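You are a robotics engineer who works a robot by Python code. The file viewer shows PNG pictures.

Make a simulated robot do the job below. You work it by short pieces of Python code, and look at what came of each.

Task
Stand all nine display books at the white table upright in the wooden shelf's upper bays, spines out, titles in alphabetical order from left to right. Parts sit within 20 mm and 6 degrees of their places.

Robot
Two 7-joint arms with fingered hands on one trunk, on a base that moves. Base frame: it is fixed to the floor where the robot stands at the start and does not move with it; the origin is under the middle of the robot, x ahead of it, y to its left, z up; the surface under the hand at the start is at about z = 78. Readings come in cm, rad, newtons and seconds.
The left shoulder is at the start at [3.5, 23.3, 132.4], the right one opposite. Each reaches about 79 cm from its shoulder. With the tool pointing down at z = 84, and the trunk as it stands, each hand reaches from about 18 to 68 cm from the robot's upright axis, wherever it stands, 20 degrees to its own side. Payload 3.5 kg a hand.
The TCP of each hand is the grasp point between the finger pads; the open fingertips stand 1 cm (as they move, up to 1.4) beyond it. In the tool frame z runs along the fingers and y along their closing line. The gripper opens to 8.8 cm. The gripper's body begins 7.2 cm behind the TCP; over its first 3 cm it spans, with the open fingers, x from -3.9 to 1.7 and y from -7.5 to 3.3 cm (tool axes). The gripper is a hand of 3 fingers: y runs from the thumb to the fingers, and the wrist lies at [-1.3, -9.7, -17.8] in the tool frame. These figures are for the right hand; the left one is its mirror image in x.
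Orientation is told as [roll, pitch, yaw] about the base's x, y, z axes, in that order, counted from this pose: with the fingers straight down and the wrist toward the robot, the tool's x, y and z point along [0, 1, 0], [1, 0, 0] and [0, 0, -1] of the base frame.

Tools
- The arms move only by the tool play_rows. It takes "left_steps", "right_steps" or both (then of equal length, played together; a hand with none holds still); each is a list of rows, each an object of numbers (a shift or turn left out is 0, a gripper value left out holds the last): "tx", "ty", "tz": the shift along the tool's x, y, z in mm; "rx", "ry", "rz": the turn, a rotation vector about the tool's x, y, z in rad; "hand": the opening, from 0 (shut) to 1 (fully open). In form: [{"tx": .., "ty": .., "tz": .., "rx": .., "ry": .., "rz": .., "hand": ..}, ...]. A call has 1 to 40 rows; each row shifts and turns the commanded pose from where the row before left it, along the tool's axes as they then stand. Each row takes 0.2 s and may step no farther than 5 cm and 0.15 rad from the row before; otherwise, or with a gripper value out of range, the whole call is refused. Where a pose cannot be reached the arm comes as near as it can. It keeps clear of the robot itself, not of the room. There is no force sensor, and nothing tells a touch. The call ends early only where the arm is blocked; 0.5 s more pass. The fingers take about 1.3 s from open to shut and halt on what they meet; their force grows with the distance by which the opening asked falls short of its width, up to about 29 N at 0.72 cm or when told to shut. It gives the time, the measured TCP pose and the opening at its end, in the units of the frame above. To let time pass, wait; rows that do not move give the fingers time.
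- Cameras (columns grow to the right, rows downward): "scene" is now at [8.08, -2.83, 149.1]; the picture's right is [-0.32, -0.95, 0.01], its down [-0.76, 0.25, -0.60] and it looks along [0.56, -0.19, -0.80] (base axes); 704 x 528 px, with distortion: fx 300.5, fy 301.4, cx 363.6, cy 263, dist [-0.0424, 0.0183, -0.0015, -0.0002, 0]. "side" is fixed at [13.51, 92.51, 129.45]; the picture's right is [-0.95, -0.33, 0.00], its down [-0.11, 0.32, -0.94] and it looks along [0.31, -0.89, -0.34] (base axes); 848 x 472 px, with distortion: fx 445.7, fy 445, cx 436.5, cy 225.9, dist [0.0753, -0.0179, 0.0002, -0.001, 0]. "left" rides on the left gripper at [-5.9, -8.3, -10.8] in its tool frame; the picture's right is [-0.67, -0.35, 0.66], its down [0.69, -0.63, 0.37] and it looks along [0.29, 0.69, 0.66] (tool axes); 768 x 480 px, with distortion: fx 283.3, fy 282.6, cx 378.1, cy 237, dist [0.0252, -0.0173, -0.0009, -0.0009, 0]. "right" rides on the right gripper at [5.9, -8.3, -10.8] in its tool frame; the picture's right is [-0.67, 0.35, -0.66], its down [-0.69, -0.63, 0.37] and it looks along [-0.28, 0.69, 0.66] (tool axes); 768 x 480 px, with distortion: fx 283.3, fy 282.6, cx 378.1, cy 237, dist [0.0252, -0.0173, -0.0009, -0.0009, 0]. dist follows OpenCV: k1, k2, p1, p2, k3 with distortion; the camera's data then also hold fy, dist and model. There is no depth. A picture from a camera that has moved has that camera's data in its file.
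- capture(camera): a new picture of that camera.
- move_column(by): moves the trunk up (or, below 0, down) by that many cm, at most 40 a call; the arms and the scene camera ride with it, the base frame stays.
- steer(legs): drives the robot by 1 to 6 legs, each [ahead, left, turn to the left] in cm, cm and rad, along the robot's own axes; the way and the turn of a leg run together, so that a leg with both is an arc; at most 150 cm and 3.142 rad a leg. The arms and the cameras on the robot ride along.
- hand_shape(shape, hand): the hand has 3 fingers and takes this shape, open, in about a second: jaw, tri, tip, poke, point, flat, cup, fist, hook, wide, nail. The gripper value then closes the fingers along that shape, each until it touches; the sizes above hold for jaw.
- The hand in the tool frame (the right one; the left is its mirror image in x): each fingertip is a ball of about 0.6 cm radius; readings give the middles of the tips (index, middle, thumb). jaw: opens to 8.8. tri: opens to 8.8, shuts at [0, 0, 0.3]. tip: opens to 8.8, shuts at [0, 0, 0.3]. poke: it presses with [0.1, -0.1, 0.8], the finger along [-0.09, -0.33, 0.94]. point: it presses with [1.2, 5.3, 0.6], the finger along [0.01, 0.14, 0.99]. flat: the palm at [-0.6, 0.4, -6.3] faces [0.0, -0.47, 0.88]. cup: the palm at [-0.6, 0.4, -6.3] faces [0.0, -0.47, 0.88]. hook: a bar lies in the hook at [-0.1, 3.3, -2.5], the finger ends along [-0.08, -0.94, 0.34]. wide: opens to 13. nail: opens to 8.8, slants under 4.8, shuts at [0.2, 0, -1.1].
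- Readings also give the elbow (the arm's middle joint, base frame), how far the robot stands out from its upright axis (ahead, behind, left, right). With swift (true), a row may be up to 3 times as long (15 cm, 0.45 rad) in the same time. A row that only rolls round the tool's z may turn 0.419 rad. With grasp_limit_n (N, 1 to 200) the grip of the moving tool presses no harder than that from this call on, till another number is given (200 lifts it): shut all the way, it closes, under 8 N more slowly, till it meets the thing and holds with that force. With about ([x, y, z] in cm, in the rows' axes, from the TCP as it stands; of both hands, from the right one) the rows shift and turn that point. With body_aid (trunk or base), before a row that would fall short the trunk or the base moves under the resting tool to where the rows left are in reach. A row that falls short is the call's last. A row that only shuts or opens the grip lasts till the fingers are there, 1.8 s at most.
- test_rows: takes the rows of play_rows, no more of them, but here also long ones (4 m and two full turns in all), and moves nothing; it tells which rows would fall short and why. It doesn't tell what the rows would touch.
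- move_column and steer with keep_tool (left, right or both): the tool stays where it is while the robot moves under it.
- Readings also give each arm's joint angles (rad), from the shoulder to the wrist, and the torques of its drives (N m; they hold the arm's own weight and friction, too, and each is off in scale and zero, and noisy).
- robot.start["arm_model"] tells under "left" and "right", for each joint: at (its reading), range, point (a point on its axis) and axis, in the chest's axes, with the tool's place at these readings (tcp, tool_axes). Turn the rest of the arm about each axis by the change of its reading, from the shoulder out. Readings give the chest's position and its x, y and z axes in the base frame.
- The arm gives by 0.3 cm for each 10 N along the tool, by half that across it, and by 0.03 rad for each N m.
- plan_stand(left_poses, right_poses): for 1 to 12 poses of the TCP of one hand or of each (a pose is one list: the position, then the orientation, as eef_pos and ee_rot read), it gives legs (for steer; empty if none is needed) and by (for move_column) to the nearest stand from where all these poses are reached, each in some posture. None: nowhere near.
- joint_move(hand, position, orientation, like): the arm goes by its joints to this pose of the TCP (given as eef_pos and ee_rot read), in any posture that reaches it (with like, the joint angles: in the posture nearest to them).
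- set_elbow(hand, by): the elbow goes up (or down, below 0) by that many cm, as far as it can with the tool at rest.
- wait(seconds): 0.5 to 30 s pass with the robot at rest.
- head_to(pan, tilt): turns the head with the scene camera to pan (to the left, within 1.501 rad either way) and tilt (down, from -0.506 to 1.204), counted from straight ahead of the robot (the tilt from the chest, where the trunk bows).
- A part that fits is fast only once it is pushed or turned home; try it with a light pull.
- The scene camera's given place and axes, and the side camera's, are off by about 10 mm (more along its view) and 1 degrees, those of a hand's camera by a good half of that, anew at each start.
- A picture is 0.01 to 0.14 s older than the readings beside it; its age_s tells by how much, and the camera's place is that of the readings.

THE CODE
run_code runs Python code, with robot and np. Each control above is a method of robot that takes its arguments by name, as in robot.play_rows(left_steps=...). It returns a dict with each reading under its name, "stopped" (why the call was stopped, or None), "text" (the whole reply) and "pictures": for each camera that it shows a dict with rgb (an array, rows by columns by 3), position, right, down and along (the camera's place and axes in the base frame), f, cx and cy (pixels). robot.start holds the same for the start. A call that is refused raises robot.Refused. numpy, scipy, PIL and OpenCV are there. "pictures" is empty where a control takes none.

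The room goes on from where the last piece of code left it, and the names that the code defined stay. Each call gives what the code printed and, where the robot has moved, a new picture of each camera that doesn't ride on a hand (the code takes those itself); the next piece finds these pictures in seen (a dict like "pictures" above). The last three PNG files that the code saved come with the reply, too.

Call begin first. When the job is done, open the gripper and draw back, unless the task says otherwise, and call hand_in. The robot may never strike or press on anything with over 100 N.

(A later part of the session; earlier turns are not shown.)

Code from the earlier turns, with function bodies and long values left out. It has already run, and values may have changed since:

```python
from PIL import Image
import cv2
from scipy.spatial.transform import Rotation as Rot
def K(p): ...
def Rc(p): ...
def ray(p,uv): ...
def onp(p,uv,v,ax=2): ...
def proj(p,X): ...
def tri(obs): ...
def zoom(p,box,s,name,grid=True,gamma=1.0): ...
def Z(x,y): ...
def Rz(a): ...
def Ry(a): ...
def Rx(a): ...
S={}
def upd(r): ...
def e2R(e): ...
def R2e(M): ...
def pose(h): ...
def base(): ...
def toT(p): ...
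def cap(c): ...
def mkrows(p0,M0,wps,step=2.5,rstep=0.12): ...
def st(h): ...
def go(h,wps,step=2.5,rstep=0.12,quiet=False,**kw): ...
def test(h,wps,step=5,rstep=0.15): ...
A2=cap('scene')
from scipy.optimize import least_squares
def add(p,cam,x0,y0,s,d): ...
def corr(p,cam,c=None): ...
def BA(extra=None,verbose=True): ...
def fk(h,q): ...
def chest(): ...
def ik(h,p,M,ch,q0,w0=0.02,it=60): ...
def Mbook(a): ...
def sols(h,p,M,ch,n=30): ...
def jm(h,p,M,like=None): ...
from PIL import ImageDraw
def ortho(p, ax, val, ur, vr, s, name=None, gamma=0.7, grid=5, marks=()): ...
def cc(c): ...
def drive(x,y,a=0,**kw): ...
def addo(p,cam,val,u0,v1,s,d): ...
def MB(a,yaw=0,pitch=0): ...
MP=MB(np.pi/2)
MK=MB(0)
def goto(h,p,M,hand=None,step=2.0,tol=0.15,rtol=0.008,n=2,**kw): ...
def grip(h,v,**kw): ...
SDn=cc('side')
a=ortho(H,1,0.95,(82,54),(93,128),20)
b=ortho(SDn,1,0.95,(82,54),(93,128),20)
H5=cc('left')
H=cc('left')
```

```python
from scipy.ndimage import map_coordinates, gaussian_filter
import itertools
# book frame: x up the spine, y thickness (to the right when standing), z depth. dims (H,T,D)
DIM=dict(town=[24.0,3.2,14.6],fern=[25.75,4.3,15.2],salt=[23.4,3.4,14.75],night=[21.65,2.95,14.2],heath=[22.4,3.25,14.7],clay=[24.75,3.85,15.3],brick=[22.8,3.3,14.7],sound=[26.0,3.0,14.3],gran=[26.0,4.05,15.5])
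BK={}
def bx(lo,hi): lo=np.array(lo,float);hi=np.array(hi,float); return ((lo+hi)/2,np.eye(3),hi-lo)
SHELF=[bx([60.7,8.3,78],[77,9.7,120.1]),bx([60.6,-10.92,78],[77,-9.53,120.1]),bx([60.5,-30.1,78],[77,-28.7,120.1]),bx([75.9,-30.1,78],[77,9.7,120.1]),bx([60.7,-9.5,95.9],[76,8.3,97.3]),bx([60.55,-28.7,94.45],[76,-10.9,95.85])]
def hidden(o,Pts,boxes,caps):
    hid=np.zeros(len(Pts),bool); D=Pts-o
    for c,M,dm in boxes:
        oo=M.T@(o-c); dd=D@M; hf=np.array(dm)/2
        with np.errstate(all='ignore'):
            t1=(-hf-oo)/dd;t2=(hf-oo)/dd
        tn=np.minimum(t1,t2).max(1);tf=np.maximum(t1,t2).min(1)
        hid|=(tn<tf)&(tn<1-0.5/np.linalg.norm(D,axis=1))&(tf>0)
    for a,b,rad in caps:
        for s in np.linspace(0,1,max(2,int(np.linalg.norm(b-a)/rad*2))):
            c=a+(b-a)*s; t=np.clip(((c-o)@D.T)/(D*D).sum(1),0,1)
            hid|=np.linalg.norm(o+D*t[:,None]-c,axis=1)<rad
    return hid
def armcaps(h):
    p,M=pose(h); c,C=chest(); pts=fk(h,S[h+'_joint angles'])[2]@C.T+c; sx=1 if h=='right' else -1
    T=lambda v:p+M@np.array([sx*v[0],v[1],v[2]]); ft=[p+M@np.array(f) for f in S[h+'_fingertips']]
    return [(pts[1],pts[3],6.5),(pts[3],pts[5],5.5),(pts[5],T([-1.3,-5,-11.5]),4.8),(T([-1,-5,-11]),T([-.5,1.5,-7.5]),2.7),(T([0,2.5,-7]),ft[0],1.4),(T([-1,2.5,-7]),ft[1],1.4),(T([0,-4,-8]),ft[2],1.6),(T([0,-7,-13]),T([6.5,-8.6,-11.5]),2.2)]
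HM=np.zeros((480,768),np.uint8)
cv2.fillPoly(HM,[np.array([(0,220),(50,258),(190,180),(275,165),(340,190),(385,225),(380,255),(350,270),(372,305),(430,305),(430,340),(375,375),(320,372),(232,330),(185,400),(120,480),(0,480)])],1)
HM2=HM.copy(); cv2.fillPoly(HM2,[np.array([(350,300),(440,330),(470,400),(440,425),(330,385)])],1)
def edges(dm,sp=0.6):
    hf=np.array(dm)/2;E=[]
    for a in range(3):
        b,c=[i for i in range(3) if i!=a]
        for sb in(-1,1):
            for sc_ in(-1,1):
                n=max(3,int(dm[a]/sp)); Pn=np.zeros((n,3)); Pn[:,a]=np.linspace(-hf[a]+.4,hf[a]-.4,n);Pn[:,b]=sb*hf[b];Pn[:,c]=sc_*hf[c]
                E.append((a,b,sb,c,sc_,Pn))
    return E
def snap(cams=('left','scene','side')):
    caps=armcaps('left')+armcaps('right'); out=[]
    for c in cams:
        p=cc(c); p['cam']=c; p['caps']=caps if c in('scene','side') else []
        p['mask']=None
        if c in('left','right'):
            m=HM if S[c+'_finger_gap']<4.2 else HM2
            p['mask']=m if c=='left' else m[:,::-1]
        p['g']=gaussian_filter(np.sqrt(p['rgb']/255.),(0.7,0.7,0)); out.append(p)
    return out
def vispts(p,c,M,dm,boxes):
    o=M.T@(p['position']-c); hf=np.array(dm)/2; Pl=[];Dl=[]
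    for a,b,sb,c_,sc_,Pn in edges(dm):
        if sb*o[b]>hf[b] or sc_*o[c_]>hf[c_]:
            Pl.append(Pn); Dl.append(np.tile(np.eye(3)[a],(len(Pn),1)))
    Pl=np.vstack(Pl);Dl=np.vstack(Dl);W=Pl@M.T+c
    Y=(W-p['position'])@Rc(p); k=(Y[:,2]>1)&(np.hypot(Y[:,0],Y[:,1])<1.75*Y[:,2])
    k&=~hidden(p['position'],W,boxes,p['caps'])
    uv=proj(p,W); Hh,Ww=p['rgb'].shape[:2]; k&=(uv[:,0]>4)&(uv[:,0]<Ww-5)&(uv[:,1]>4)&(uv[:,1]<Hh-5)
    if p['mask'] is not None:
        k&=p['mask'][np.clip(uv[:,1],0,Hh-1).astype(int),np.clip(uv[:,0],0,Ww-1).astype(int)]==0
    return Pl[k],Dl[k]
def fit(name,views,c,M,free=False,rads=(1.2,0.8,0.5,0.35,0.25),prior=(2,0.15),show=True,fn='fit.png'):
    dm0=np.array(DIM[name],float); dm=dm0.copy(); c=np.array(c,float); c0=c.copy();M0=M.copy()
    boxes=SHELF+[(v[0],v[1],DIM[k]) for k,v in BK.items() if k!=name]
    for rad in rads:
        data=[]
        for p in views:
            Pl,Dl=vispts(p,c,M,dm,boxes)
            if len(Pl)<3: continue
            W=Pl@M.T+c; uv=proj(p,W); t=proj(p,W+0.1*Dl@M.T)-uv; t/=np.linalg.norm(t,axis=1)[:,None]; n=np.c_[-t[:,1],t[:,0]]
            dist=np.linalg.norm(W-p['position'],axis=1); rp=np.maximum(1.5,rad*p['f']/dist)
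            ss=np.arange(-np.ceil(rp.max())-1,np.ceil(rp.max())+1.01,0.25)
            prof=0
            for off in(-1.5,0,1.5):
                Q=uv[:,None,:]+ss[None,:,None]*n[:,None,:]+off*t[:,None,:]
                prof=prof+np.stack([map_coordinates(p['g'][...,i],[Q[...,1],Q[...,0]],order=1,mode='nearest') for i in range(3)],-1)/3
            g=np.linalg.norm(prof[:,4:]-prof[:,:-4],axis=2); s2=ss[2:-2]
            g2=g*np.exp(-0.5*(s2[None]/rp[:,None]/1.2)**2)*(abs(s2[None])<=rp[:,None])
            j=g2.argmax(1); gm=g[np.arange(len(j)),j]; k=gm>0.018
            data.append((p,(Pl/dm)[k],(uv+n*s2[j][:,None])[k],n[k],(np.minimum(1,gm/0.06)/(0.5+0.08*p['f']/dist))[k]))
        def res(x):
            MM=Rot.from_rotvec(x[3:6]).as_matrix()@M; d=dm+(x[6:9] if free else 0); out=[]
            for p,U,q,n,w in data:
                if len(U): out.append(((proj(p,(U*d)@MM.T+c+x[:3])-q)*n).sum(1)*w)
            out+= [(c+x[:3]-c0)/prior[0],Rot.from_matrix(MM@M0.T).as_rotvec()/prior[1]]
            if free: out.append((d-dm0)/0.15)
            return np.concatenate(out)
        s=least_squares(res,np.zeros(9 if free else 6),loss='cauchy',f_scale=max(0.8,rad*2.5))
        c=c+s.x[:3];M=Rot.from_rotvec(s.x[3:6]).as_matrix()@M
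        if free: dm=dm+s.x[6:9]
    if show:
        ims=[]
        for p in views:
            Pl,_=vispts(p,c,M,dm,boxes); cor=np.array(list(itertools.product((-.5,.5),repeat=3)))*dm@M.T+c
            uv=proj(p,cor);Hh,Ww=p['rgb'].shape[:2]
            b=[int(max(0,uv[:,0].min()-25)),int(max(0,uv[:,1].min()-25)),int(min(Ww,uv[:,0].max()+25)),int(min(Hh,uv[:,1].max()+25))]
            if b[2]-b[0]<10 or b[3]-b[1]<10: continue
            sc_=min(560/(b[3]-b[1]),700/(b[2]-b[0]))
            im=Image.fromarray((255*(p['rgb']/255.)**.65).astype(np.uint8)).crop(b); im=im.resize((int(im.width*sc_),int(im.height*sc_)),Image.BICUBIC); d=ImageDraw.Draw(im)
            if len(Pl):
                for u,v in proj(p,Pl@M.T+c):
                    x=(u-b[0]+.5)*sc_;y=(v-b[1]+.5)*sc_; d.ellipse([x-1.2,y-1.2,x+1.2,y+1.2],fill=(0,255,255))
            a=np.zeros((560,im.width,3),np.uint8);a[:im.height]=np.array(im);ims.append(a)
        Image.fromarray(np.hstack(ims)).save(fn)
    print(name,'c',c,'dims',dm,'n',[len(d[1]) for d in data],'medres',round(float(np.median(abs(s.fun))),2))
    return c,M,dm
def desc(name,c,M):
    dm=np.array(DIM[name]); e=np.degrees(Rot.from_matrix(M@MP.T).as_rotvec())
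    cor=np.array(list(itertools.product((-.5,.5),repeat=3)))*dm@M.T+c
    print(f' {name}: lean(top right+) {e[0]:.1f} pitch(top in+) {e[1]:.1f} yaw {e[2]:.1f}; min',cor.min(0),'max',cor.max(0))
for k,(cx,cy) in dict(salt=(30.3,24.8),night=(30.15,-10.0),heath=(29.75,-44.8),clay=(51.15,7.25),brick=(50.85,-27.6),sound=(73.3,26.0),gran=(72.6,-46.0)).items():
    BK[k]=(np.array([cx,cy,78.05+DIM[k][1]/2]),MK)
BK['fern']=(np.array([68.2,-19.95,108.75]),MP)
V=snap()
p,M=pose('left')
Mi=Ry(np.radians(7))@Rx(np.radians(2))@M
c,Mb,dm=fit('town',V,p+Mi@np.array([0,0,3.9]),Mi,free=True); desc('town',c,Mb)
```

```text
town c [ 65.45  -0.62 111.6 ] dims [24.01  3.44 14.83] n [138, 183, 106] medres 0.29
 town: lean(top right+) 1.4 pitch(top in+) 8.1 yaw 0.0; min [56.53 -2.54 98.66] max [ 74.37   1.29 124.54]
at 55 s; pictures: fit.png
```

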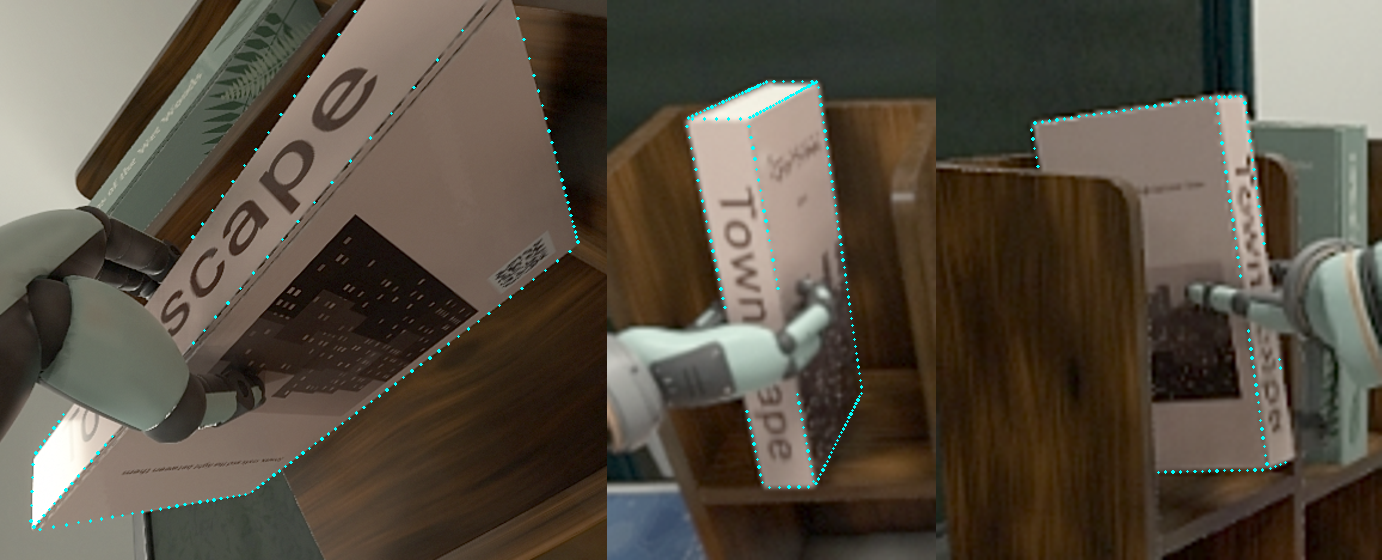

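```python
DIM['town']=[24.0,3.3,14.7]
HELD={}
def sethold(name,c,Mb,h='left'):
    p,M=pose(h); HELD.update(name=name,t=M.T@(c-p),R=M.T@Mb,h=h); BK.pop(name,None)
    print(' in hand t',HELD['t'],'rot',np.degrees(Rot.from_matrix(HELD['R']).as_rotvec()))
def heldpose():
    p,M=pose(HELD['h']); return p+M@HELD['t'],M@HELD['R']
def tcpfor(c,Mb):
    M=Mb@HELD['R'].T; return np.array(c,float)-M@HELD['t'],M
def refit(cams=None,**kw):
    global V
    V=snap(cams or (HELD['h'],'scene','side')); c,Mb=heldpose(); c,Mb,dm=fit(HELD['name'],V,c,Mb,**kw); desc(HELD['name'],c,Mb); sethold(HELD['name'],c,Mb,HELD['h']); return c,Mb,dm
sethold('town',c,Mb)
print('leg',onp(A2,(505,403),0),onp(A2,(165,450),0))
go('left',[tcpfor([63.5,-0.65,111.5],MP),tcpfor([49,-0.65,111.5],MP)],step=1.2,rstep=0.04)
go('left',[tcpfor([49,-12,111],MP)],step=1.5)
drive(-7,-36)
go('left',[tcpfor([50,-26,109.5],MP)],step=1.2)
refit()
```

```text
in hand t [-0.56 -0.04  4.04] rot [ 0.14 -7.98  1.26]
leg [ 24.01 -74.99   0.  ] [24.41 54.34  0.  ]
left p [ 45.01  -0.8  111.5 ] x [-0.14  0.02  0.99] y [-0.01 -1.    0.02] z [ 0.99 -0.    0.14] gap 2.39 q [0.236, 0.375, 0.129, 2.203, 1.36, -0.853, -1.862] elb [ 5.   12.93 92.53]
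left p [ 44.93 -12.19 110.9 ] x [-0.13  0.02  0.99] y [-0.01 -1.    0.02] z [ 0.99 -0.01  0.13] gap 2.38 q [0.311, 0.225, -0.18, 2.224, 0.836, -0.789, -1.614] elb [ 7.29  7.25 91.32]
base [ -7.12 -35.37  -0.  ]
left p [ 45.79 -25.95 109.44] x [-0.14  0.03  0.99] y [-0.01 -1.    0.02] z [ 0.99 -0.01  0.14] gap 2.47 q [0.319, 0.236, -0.206, 2.143, 0.834, -0.695, -1.679] elb [ 6.94 -5.67 91.38]
town c [ 49.79 -25.86 109.01] dims [24.   3.3 14.7] n [133, 150, 185] medres 0.28
 town: lean(top right+) -0.1 pitch(top in+) 5.5 yaw 0.1; min [ 41.32 -27.56  96.35] max [ 58.27 -24.17 121.66]
 in hand t [-0.98 -0.14  3.91] rot [  0.43 -13.43   1.28]
at 64 s; pictures: scene, side, fit.png
```

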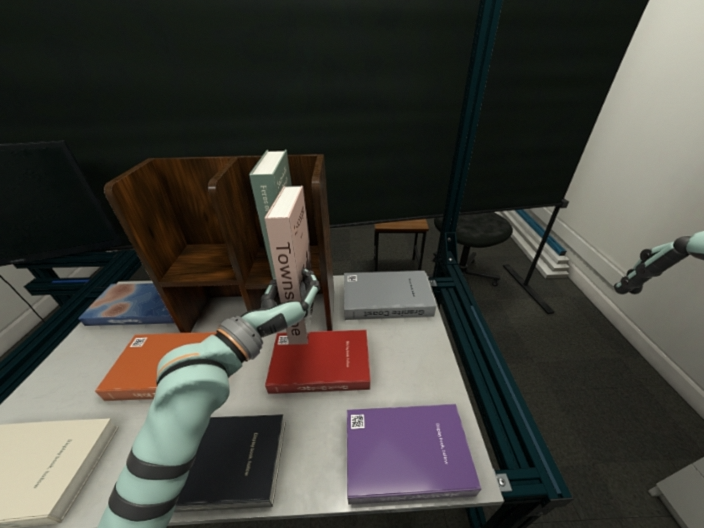

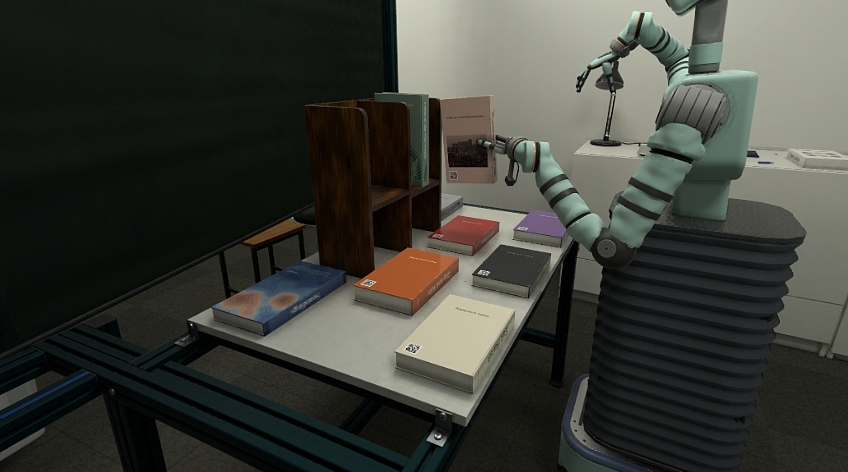

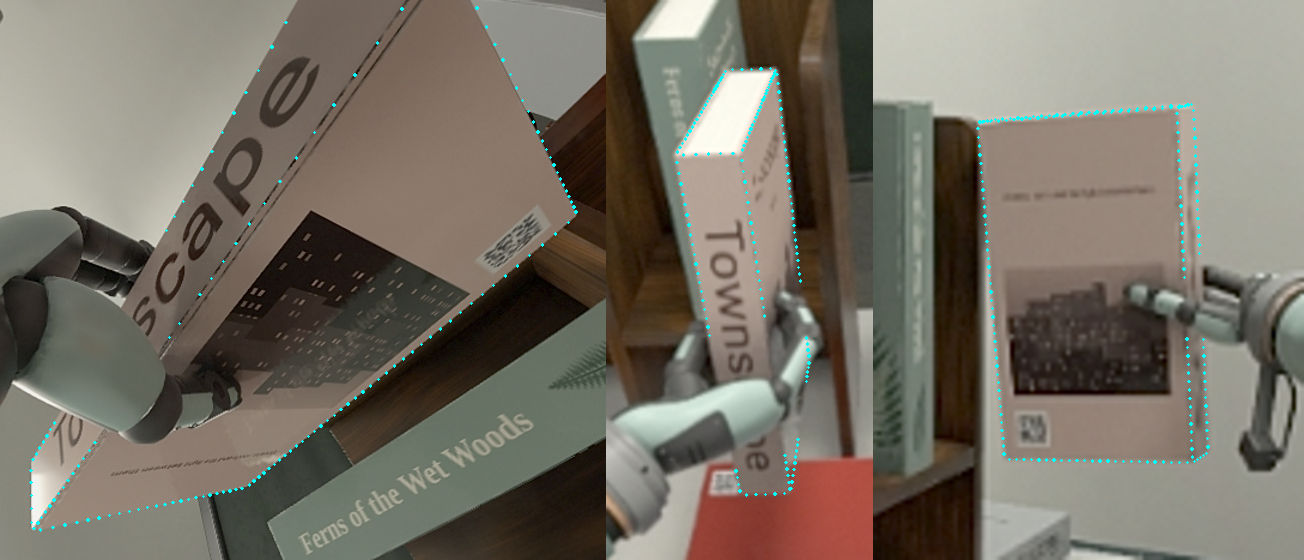

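```python
go('left',[tcpfor([51,-26,109.3],MP)],step=0.6,rstep=0.02)
go('left',[tcpfor([56,-26,109.2],MP)],step=0.6,rstep=0.02)
refit()
```

```text
left p [ 47.13 -26.06 109.45] x [-0.23  0.02  0.97] y [-0.01 -1.    0.01] z [ 0.97 -0.01  0.23] gap 2.48 q [0.339, 0.291, -0.251, 2.066, 0.846, -0.499, -1.822] elb [ 7.59 -4.46 92.14]
left p [ 51.99 -25.9  109.18] x [-0.23  0.03  0.97] y [-0.02 -1.    0.02] z [ 0.97 -0.01  0.23] gap 2.48 q [0.475, 0.356, -0.281, 1.873, 0.948, -0.382, -1.894] elb [11.56 -2.96 94.3 ]
town c [ 55.95 -26.05 109.  ] dims [24.   3.3 14.7] n [131, 158, 137] medres 0.28
 town: lean(top right+) -2.8 pitch(top in+) 0.9 yaw -1.1; min [ 48.36 -28.47  96.81] max [ 63.54 -23.63 121.18]
 in hand t [-1.1   0.06  3.81] rot [ -0.1  -14.33  -1.6 ]
at 67 s; pictures: scene, side, fit.png
```

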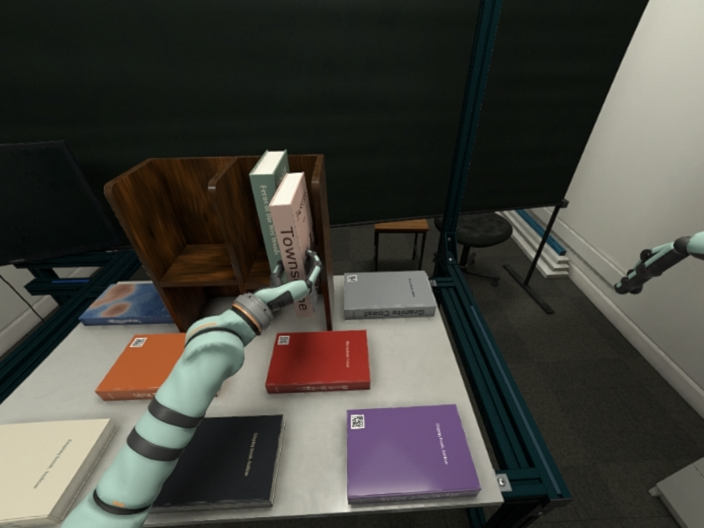

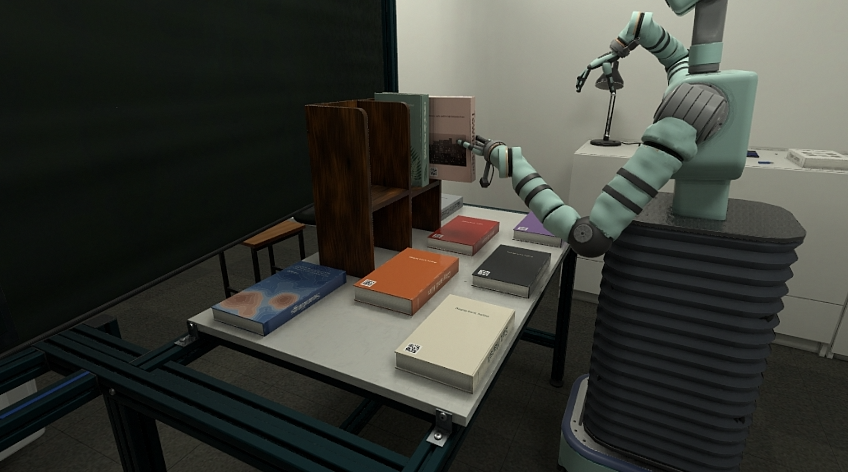

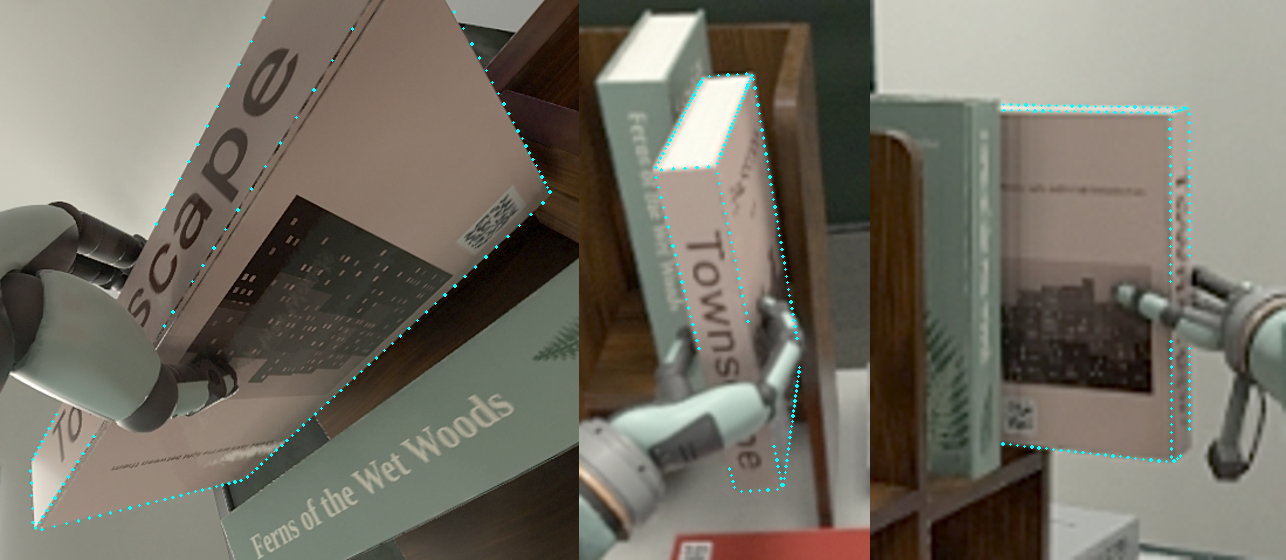

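```python
print(S['left_fingertips'])
Ml=Rx(np.radians(-1))@MP
go('left',[tcpfor([56.5,-26,109.1],Ml),tcpfor([63.2,-26,108.8],Ml)],step=0.6,rstep=0.02)
refit();print(S['left_fingertips'])
```

```text
[[-0.54, 2.0, 0.3], [0.93, 2.03, 0.29], [-0.09, -1.98, 0.2]]
left p [ 59.17 -26.15 108.9 ] x [-0.25 -0.01  0.97] y [-0.   -1.   -0.01] z [ 0.97 -0.01  0.25] gap 2.48 q [0.712, 0.487, -0.454, 1.564, 1.044, -0.134, -1.97] elb [17.49 -1.47 99.7 ]
town c [ 62.86 -26.02 108.75] dims [24.   3.3 14.7] n [81, 129, 98] medres 0.29
 town: lean(top right+) -0.8 pitch(top in+) 0.8 yaw -0.1; min [ 55.32 -27.9   96.62] max [ 70.39 -24.15 120.87]
 in hand t [-1.06 -0.14  3.54] rot [ -0.04 -15.1   -1.34]
[[-0.54, 2.0, 0.3], [0.93, 2.03, 0.29], [-0.09, -1.98, 0.2]]
at 71 s; pictures: scene, side, fit.png
```

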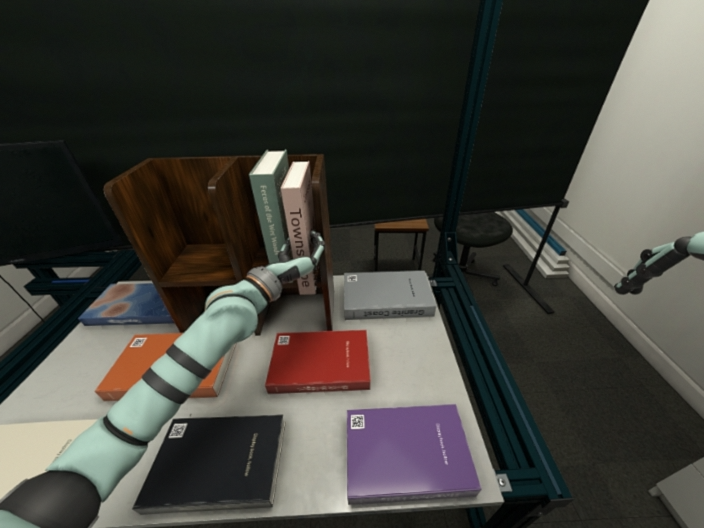

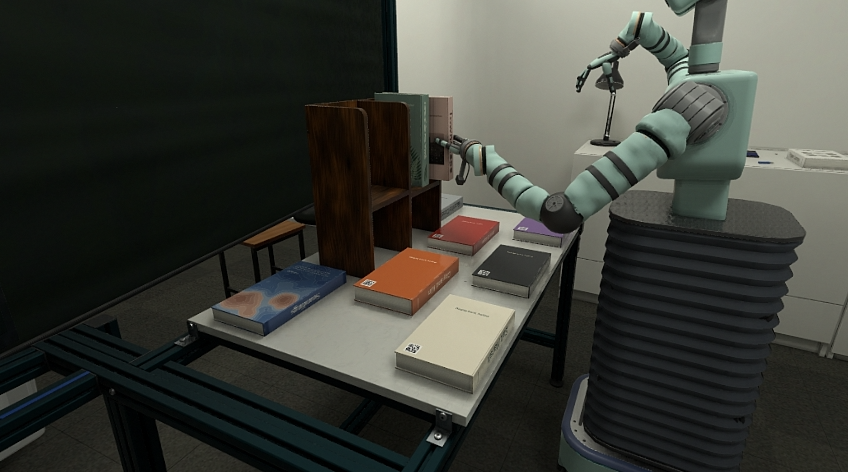

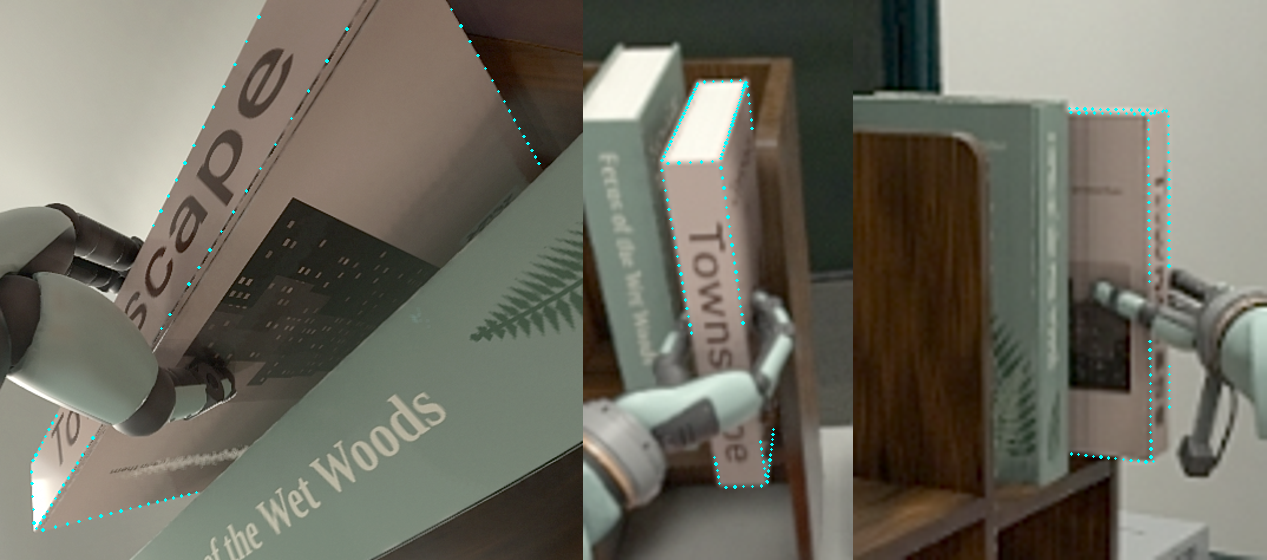

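```python
p,M=tcpfor([62.95,-26.8,108.2],MP); go('left',[(p,M)],step=0.4,rstep=0.02)
p,M=tcpfor([62.95,-26.8,107.85],MP); goto('left',p,M,step=0.3,n=1)
def release(h,T,extra=1.6):
    g0=S[h+'_finger_gap']; a=min(1,(T+extra)/8.6)
    rows=[dict(hand=float(v)) for v in ((T-0.3)/8.6,(T+0.4)/8.6,a)]
    upd(robot.play_rows(**{h+'_steps':rows})); print('gap',S[h+'_finger_gap'],S[h+'_fingertips'])
release('left',3.3)
c,Mb=heldpose(); V=snap(); c,Mb,_=fit('town',V,c,Mb); desc('town',c,Mb); BK['town']=(c,Mb)
```

```text
left p [ 59.16 -26.72 108.32] x [-0.26 -0.02  0.96] y [-0.   -1.   -0.02] z [ 0.97 -0.01  0.26] gap 2.48 q [0.723, 0.48, -0.487, 1.538, 1.028, -0.091, -1.993] elb [17.74 -1.66 99.53]
left at [ 59.22 -26.94 107.89] err [-0.04 -0.   -0.06] rot err deg [-0.4  -0.15  0.4 ] gap 2.48 q [0.721, 0.473, -0.49, 1.524, 1.016, -0.077, -2.0] elbz 99.38
gap 4.79 [[-0.49, 2.98, 0.38], [0.94, 3.05, 0.27], [-0.01, -3.12, 0.21]]
town c [ 63.19 -26.7  107.88] dims [24.   3.3 14.7] n [85, 126, 103] medres 0.28
 town: lean(top right+) 0.2 pitch(top in+) -0.4 yaw 2.6; min [ 55.7  -28.69  95.82] max [ 70.69 -24.72 119.94]
at 75 s; pictures: scene, side, fit.png
```

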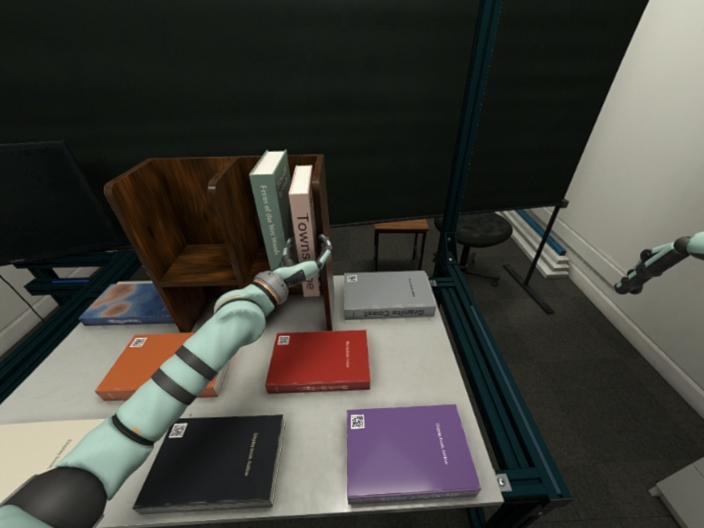

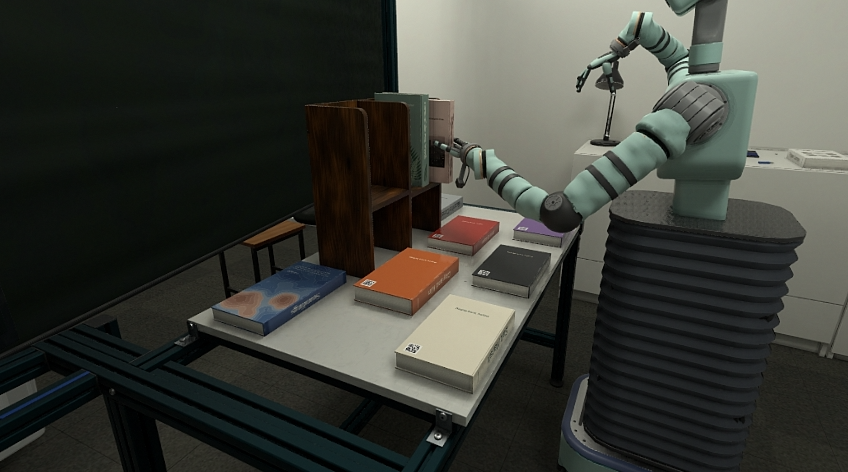

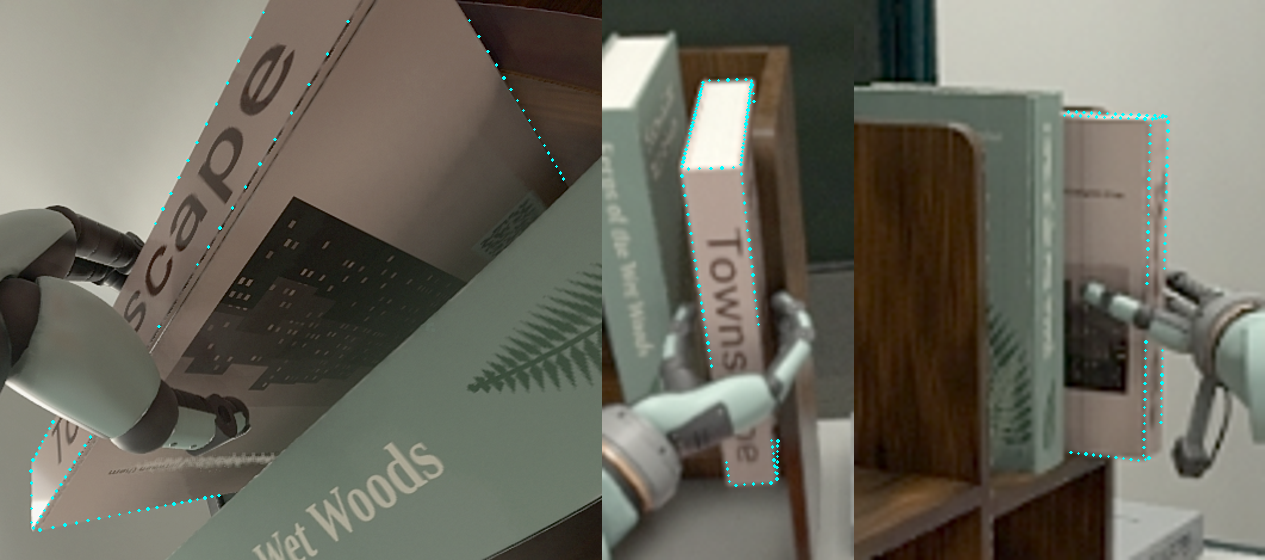

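```python
p,M=pose('left')
go('left',[(p+[-7,0,0],M)],step=1.0)
MPU=MB(np.pi/2,pitch=0.12)
go('left',[([52.5,-26.9,101],MPU,0.06)],step=1.5,rstep=0.08)
grip('left',0.06)
goto('left',[54,-26.9,100.5],MPU)
H=cc('left'); Image.fromarray(H['rgb']).save('l.png')
```

```text
left p [ 52.44 -26.66 107.91] x [-0.26 -0.02  0.96] y [ 0.   -1.   -0.02] z [ 0.96 -0.    0.26] gap 4.93 q [0.475, 0.332, -0.307, 1.829, 0.902, -0.337, -1.962] elb [11.62 -3.73 93.86]
left p [ 52.38 -26.81 101.1 ] x [ 0.12 -0.    0.99] y [-0.01 -1.    0.  ] z [ 0.99 -0.01 -0.12] gap 0.62 q [0.445, 0.209, -0.206, 1.82, 0.904, -0.761, -1.632] elb [10.65 -6.98 92.81]
gap 0.55 [[-0.54, 0.73, 0.3], [0.89, 0.72, 0.28], [-0.09, -0.65, 0.21]] None [ 52.43 -26.88 101.06]
left at [ 54.05 -27.07 100.55] err [ 0.05 -0.17  0.05] rot err deg [-0.   -0.01 -0.13] gap 0.67 q [0.483, 0.223, -0.218, 1.744, 0.925, -0.707, -1.67] elbz 93.53
at 80 s; pictures: scene, side, l.png
```

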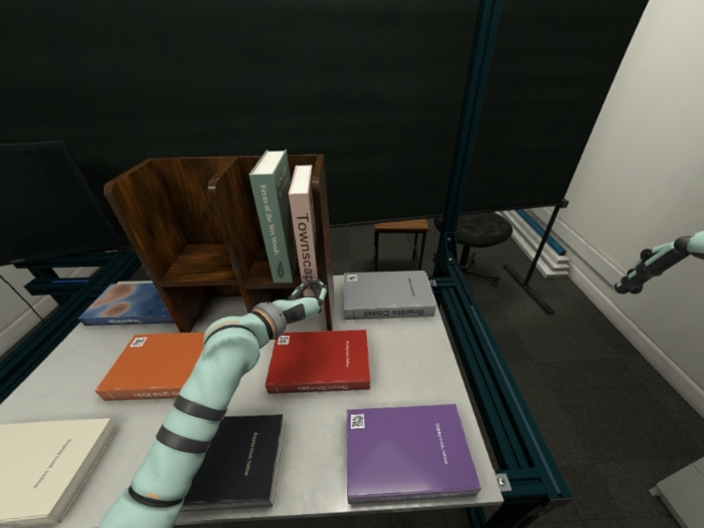

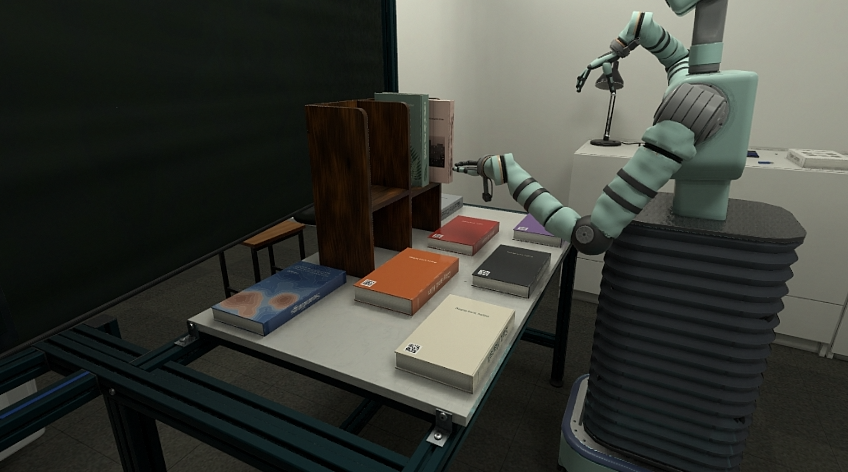

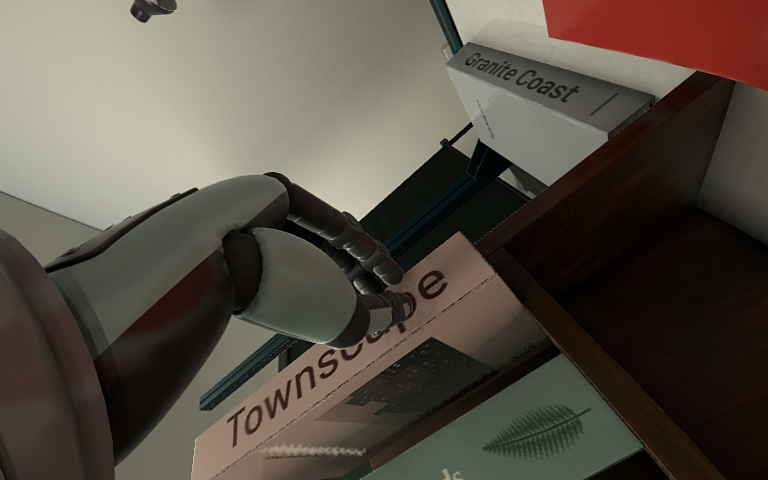

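```python
def look(name,c=None,Mb=None,cams=('left','scene','side'),**kw):
    global V
    V=snap(cams)
    c=BK[name][0] if c is None else c; Mb=BK[name][1] if Mb is None else Mb
    c,Mb,dm=fit(name,V,c,Mb,**kw); desc(name,c,Mb); BK[name]=(c,Mb); return c,Mb,dm
go('left',[([54,-25.9,100.3],MPU),([57.6,-25.9,100.3],MPU)],step=0.5)
look('town',BK['town'][0]+[2.7,0,0]);
```

```text
left p [ 57.52 -25.87 100.18] x [0.12 0.   0.99] y [ 0. -1.  0.] z [ 0.99  0.   -0.12] gap 0.62 q [0.574, 0.274, -0.227, 1.587, 1.019, -0.625, -1.758] elb [14.19 -6.14 95.17]
town c [ 65.97 -26.83 107.75] dims [24.   3.3 14.7] n [89, 126, 97] medres 0.35
 town: lean(top right+) 0.4 pitch(top in+) -0.4 yaw 1.9; min [ 58.49 -28.77  95.69] max [ 73.45 -24.9  119.82]
at 83 s; pictures: scene, side, fit.png
```

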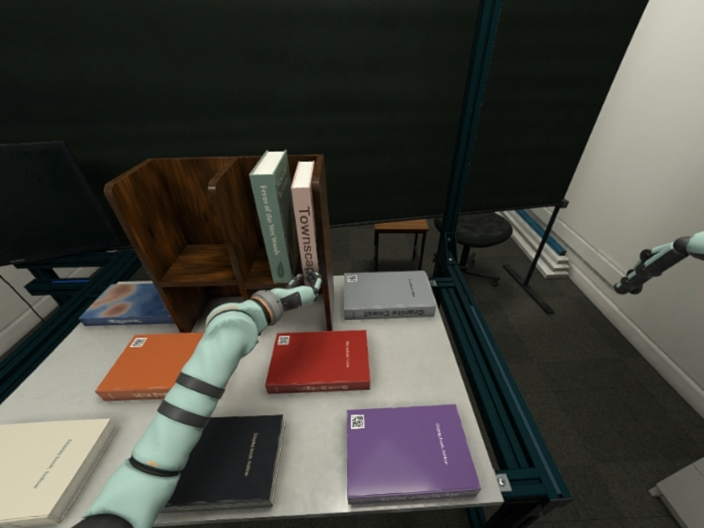

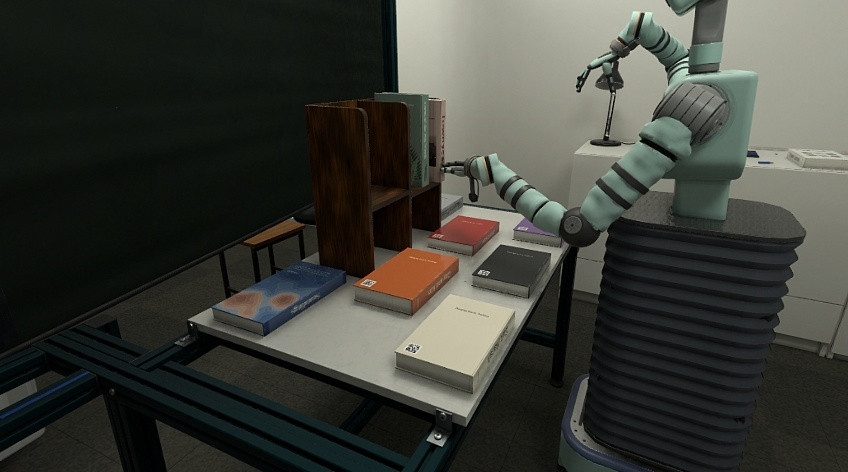

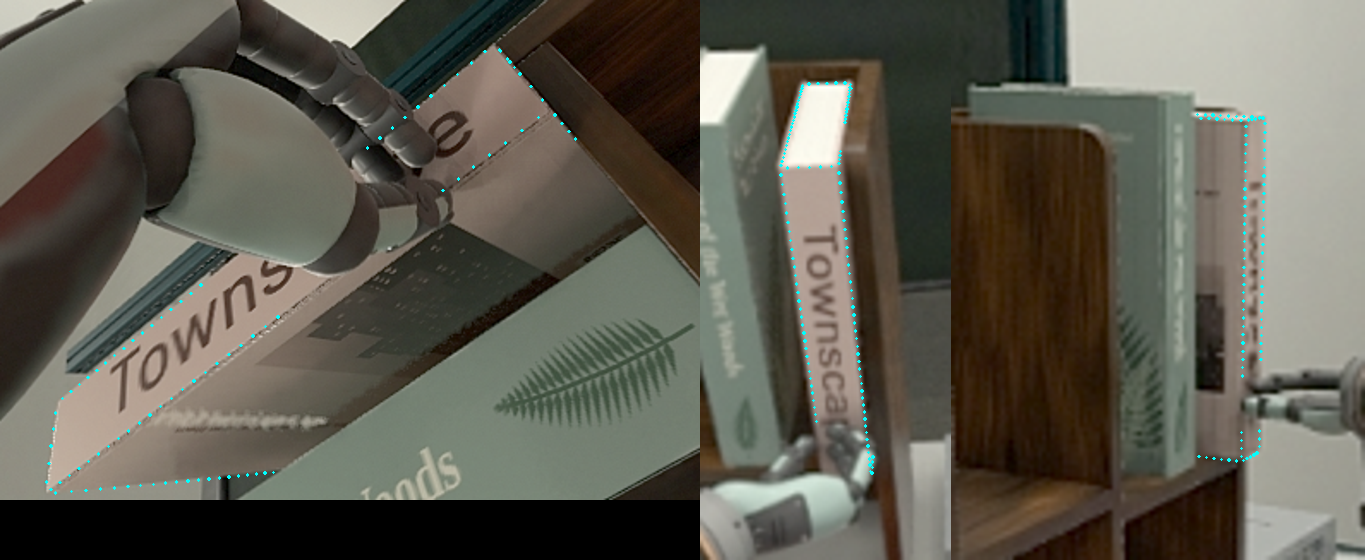

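```python
go('left',[([59.9,-25.7,100.3],MPU)],step=0.4)
go('left',[([54,-25.7,100.5],MPU)],step=1.5)
go('left',[([52,-19.5,108.7],MP,0.75)],step=2)
look('town',BK['town'][0]+[2.4,0,0],fn='fit2.png');
look('fern',free=True);
print(S['left_fingertips'])
```

```text
left p [ 60.02 -25.78 100.42] x [ 0.12 -0.    0.99] y [-0.01 -1.   -0.  ] z [ 0.99 -0.01 -0.12] gap 0.68 q [0.654, 0.298, -0.244, 1.47, 1.112, -0.581, -1.836] elb [16.39 -5.61 96.66]
left p [ 53.82 -25.57 100.33] x [ 0.12 -0.    0.99] y [-0.01 -1.   -0.  ] z [ 0.99 -0.01 -0.12] gap 0.68 q [0.469, 0.264, -0.213, 1.756, 0.967, -0.702, -1.681] elb [11.38 -5.52 93.5 ]
left p [ 51.95 -19.56 108.82] x [-0.    0.01  1.  ] y [-0.   -1.    0.01] z [ 1. -0.  0.] gap 6.5 q [0.468, 0.428, -0.101, 1.948, 1.105, -0.768, -1.628] elb [11.28 -0.76 95.18]
town c [ 68.25 -26.73 107.93] dims [24.   3.3 14.7] n [78, 149, 99] medres 0.27
 town: lean(top right+) 0.5 pitch(top in+) 0.1 yaw 0.5; min [ 60.88 -28.49  95.91] max [ 75.62 -24.97 119.95]
fern c [ 68.43 -19.93 108.76] dims [25.8   4.35 15.38] n [158, 201, 164] medres 0.26
 fern: lean(top right+) 0.2 pitch(top in+) -0.3 yaw 0.0; min [ 60.75 -22.17  95.83] max [ 76.11 -17.69 121.68]
[[-0.54, 3.89, 0.27], [0.94, 3.89, 0.29], [0.01, -3.99, 0.14]]
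at 87 s; pictures: scene, side, fit2.png, fit.png
```

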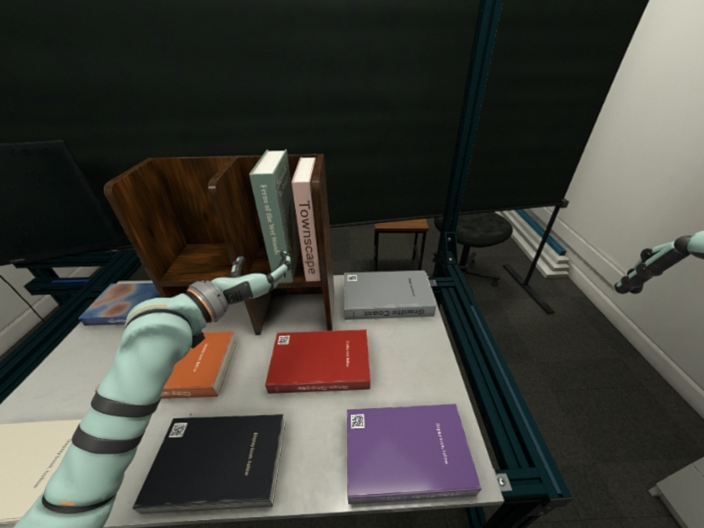

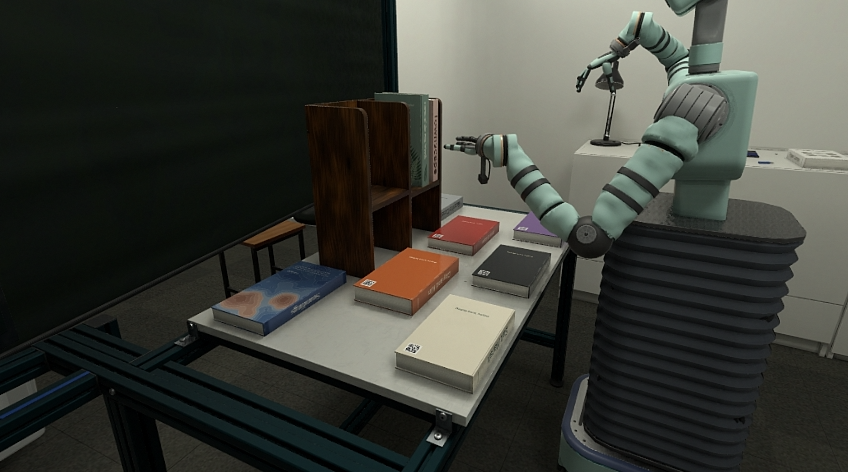

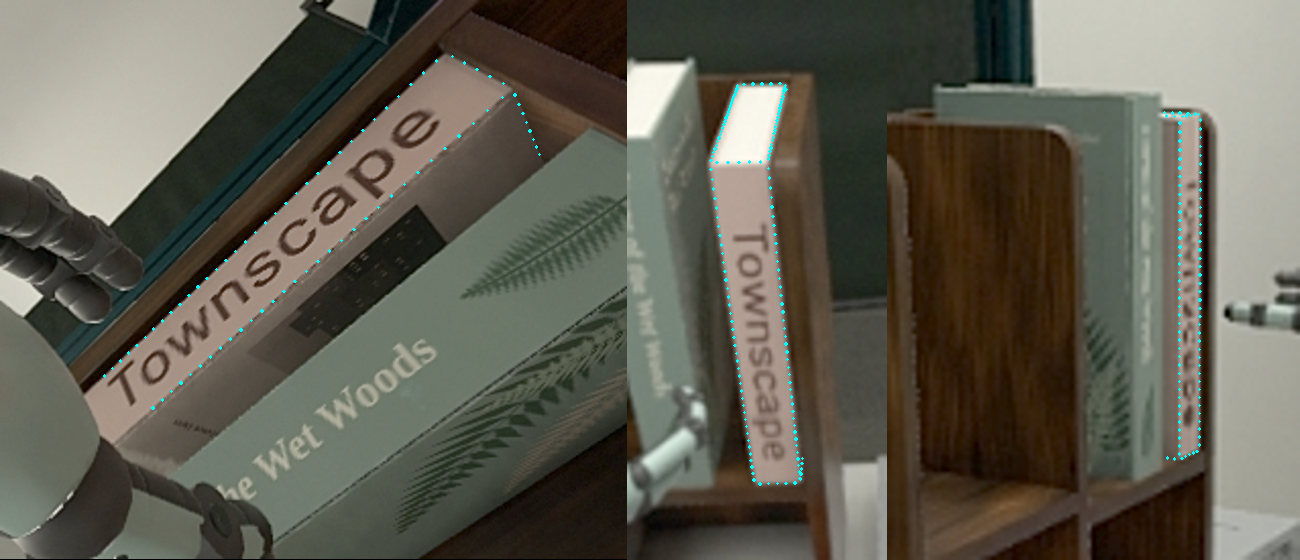

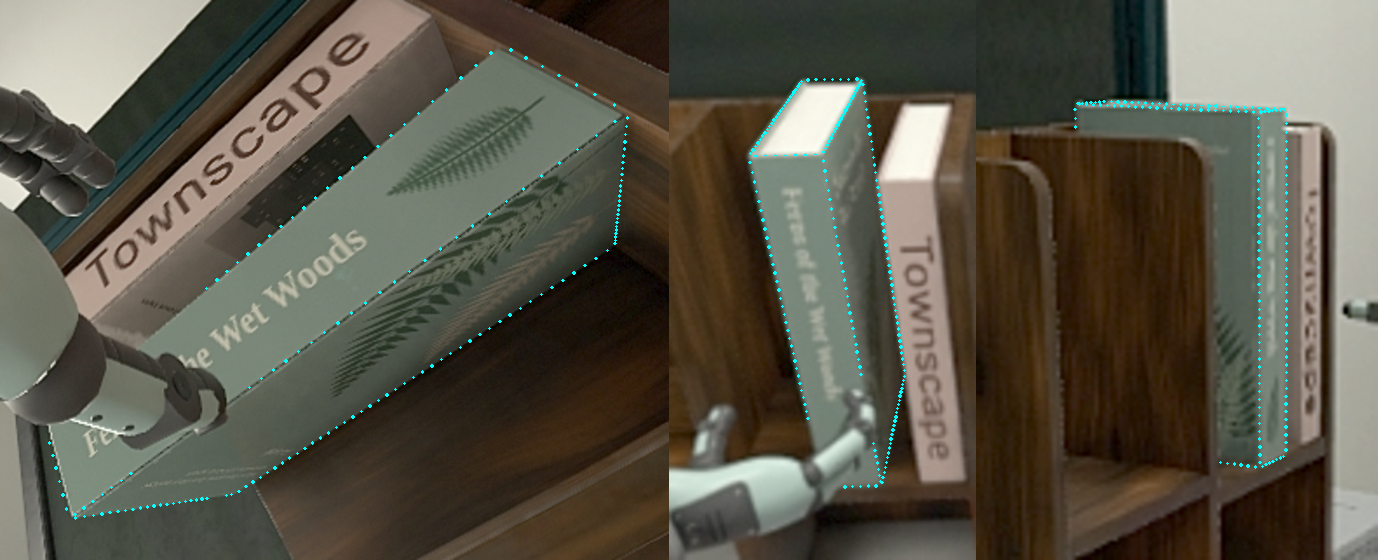

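```python
DIM['fern']=[25.8,4.3,15.3]
Mv=MB(np.pi/2,pitch=-0.5)
go('left',[([42,-20,112],MP)],step=3)
upd(robot.head_to(pan=0.1,tilt=0.6))
pv=np.array([36,-30,120.]); o=cc('scene')['position']; xv=(o-pv)/np.linalg.norm(o-pv); zv=np.array([1,0,0.])-xv[0]*xv; zv/=np.linalg.norm(zv); Mv=np.c_[xv,np.cross(zv,xv),zv]
print(Mv); test('left',[(pv,Mv)])
Mv2=Rz(-0.2)@MB(np.pi/2,pitch=1.1)
test('left',[([36,-28,112],Mv2)])
```

```text
left p [ 41.85 -19.8  111.88] x [-0.    0.01  1.  ] y [-0.   -1.    0.01] z [ 1. -0.  0.] gap 6.5 q [0.284, 0.417, -0.047, 2.363, 1.011, -0.995, -1.349] elb [ 5.8  -0.03 92.87]
[[-0.82  0.    0.57]
 [-0.11 -0.98 -0.16]
 [ 0.56 -0.19  0.81]]
7 every row is in reach
left fingertips at the last pose, as now bent (base frame): [[32.2, -38.3, 119.2], [31.0, -38.3, 120.0], [32.7, -30.6, 121.0]]
8 every row is in reach
left fingertips at the last pose, as now bent (base frame): [[30.8, -36.0, 111.5], [32.0, -36.4, 112.1], [33.8, -28.7, 111.8]]
at 90 s; pictures: scene, side
```

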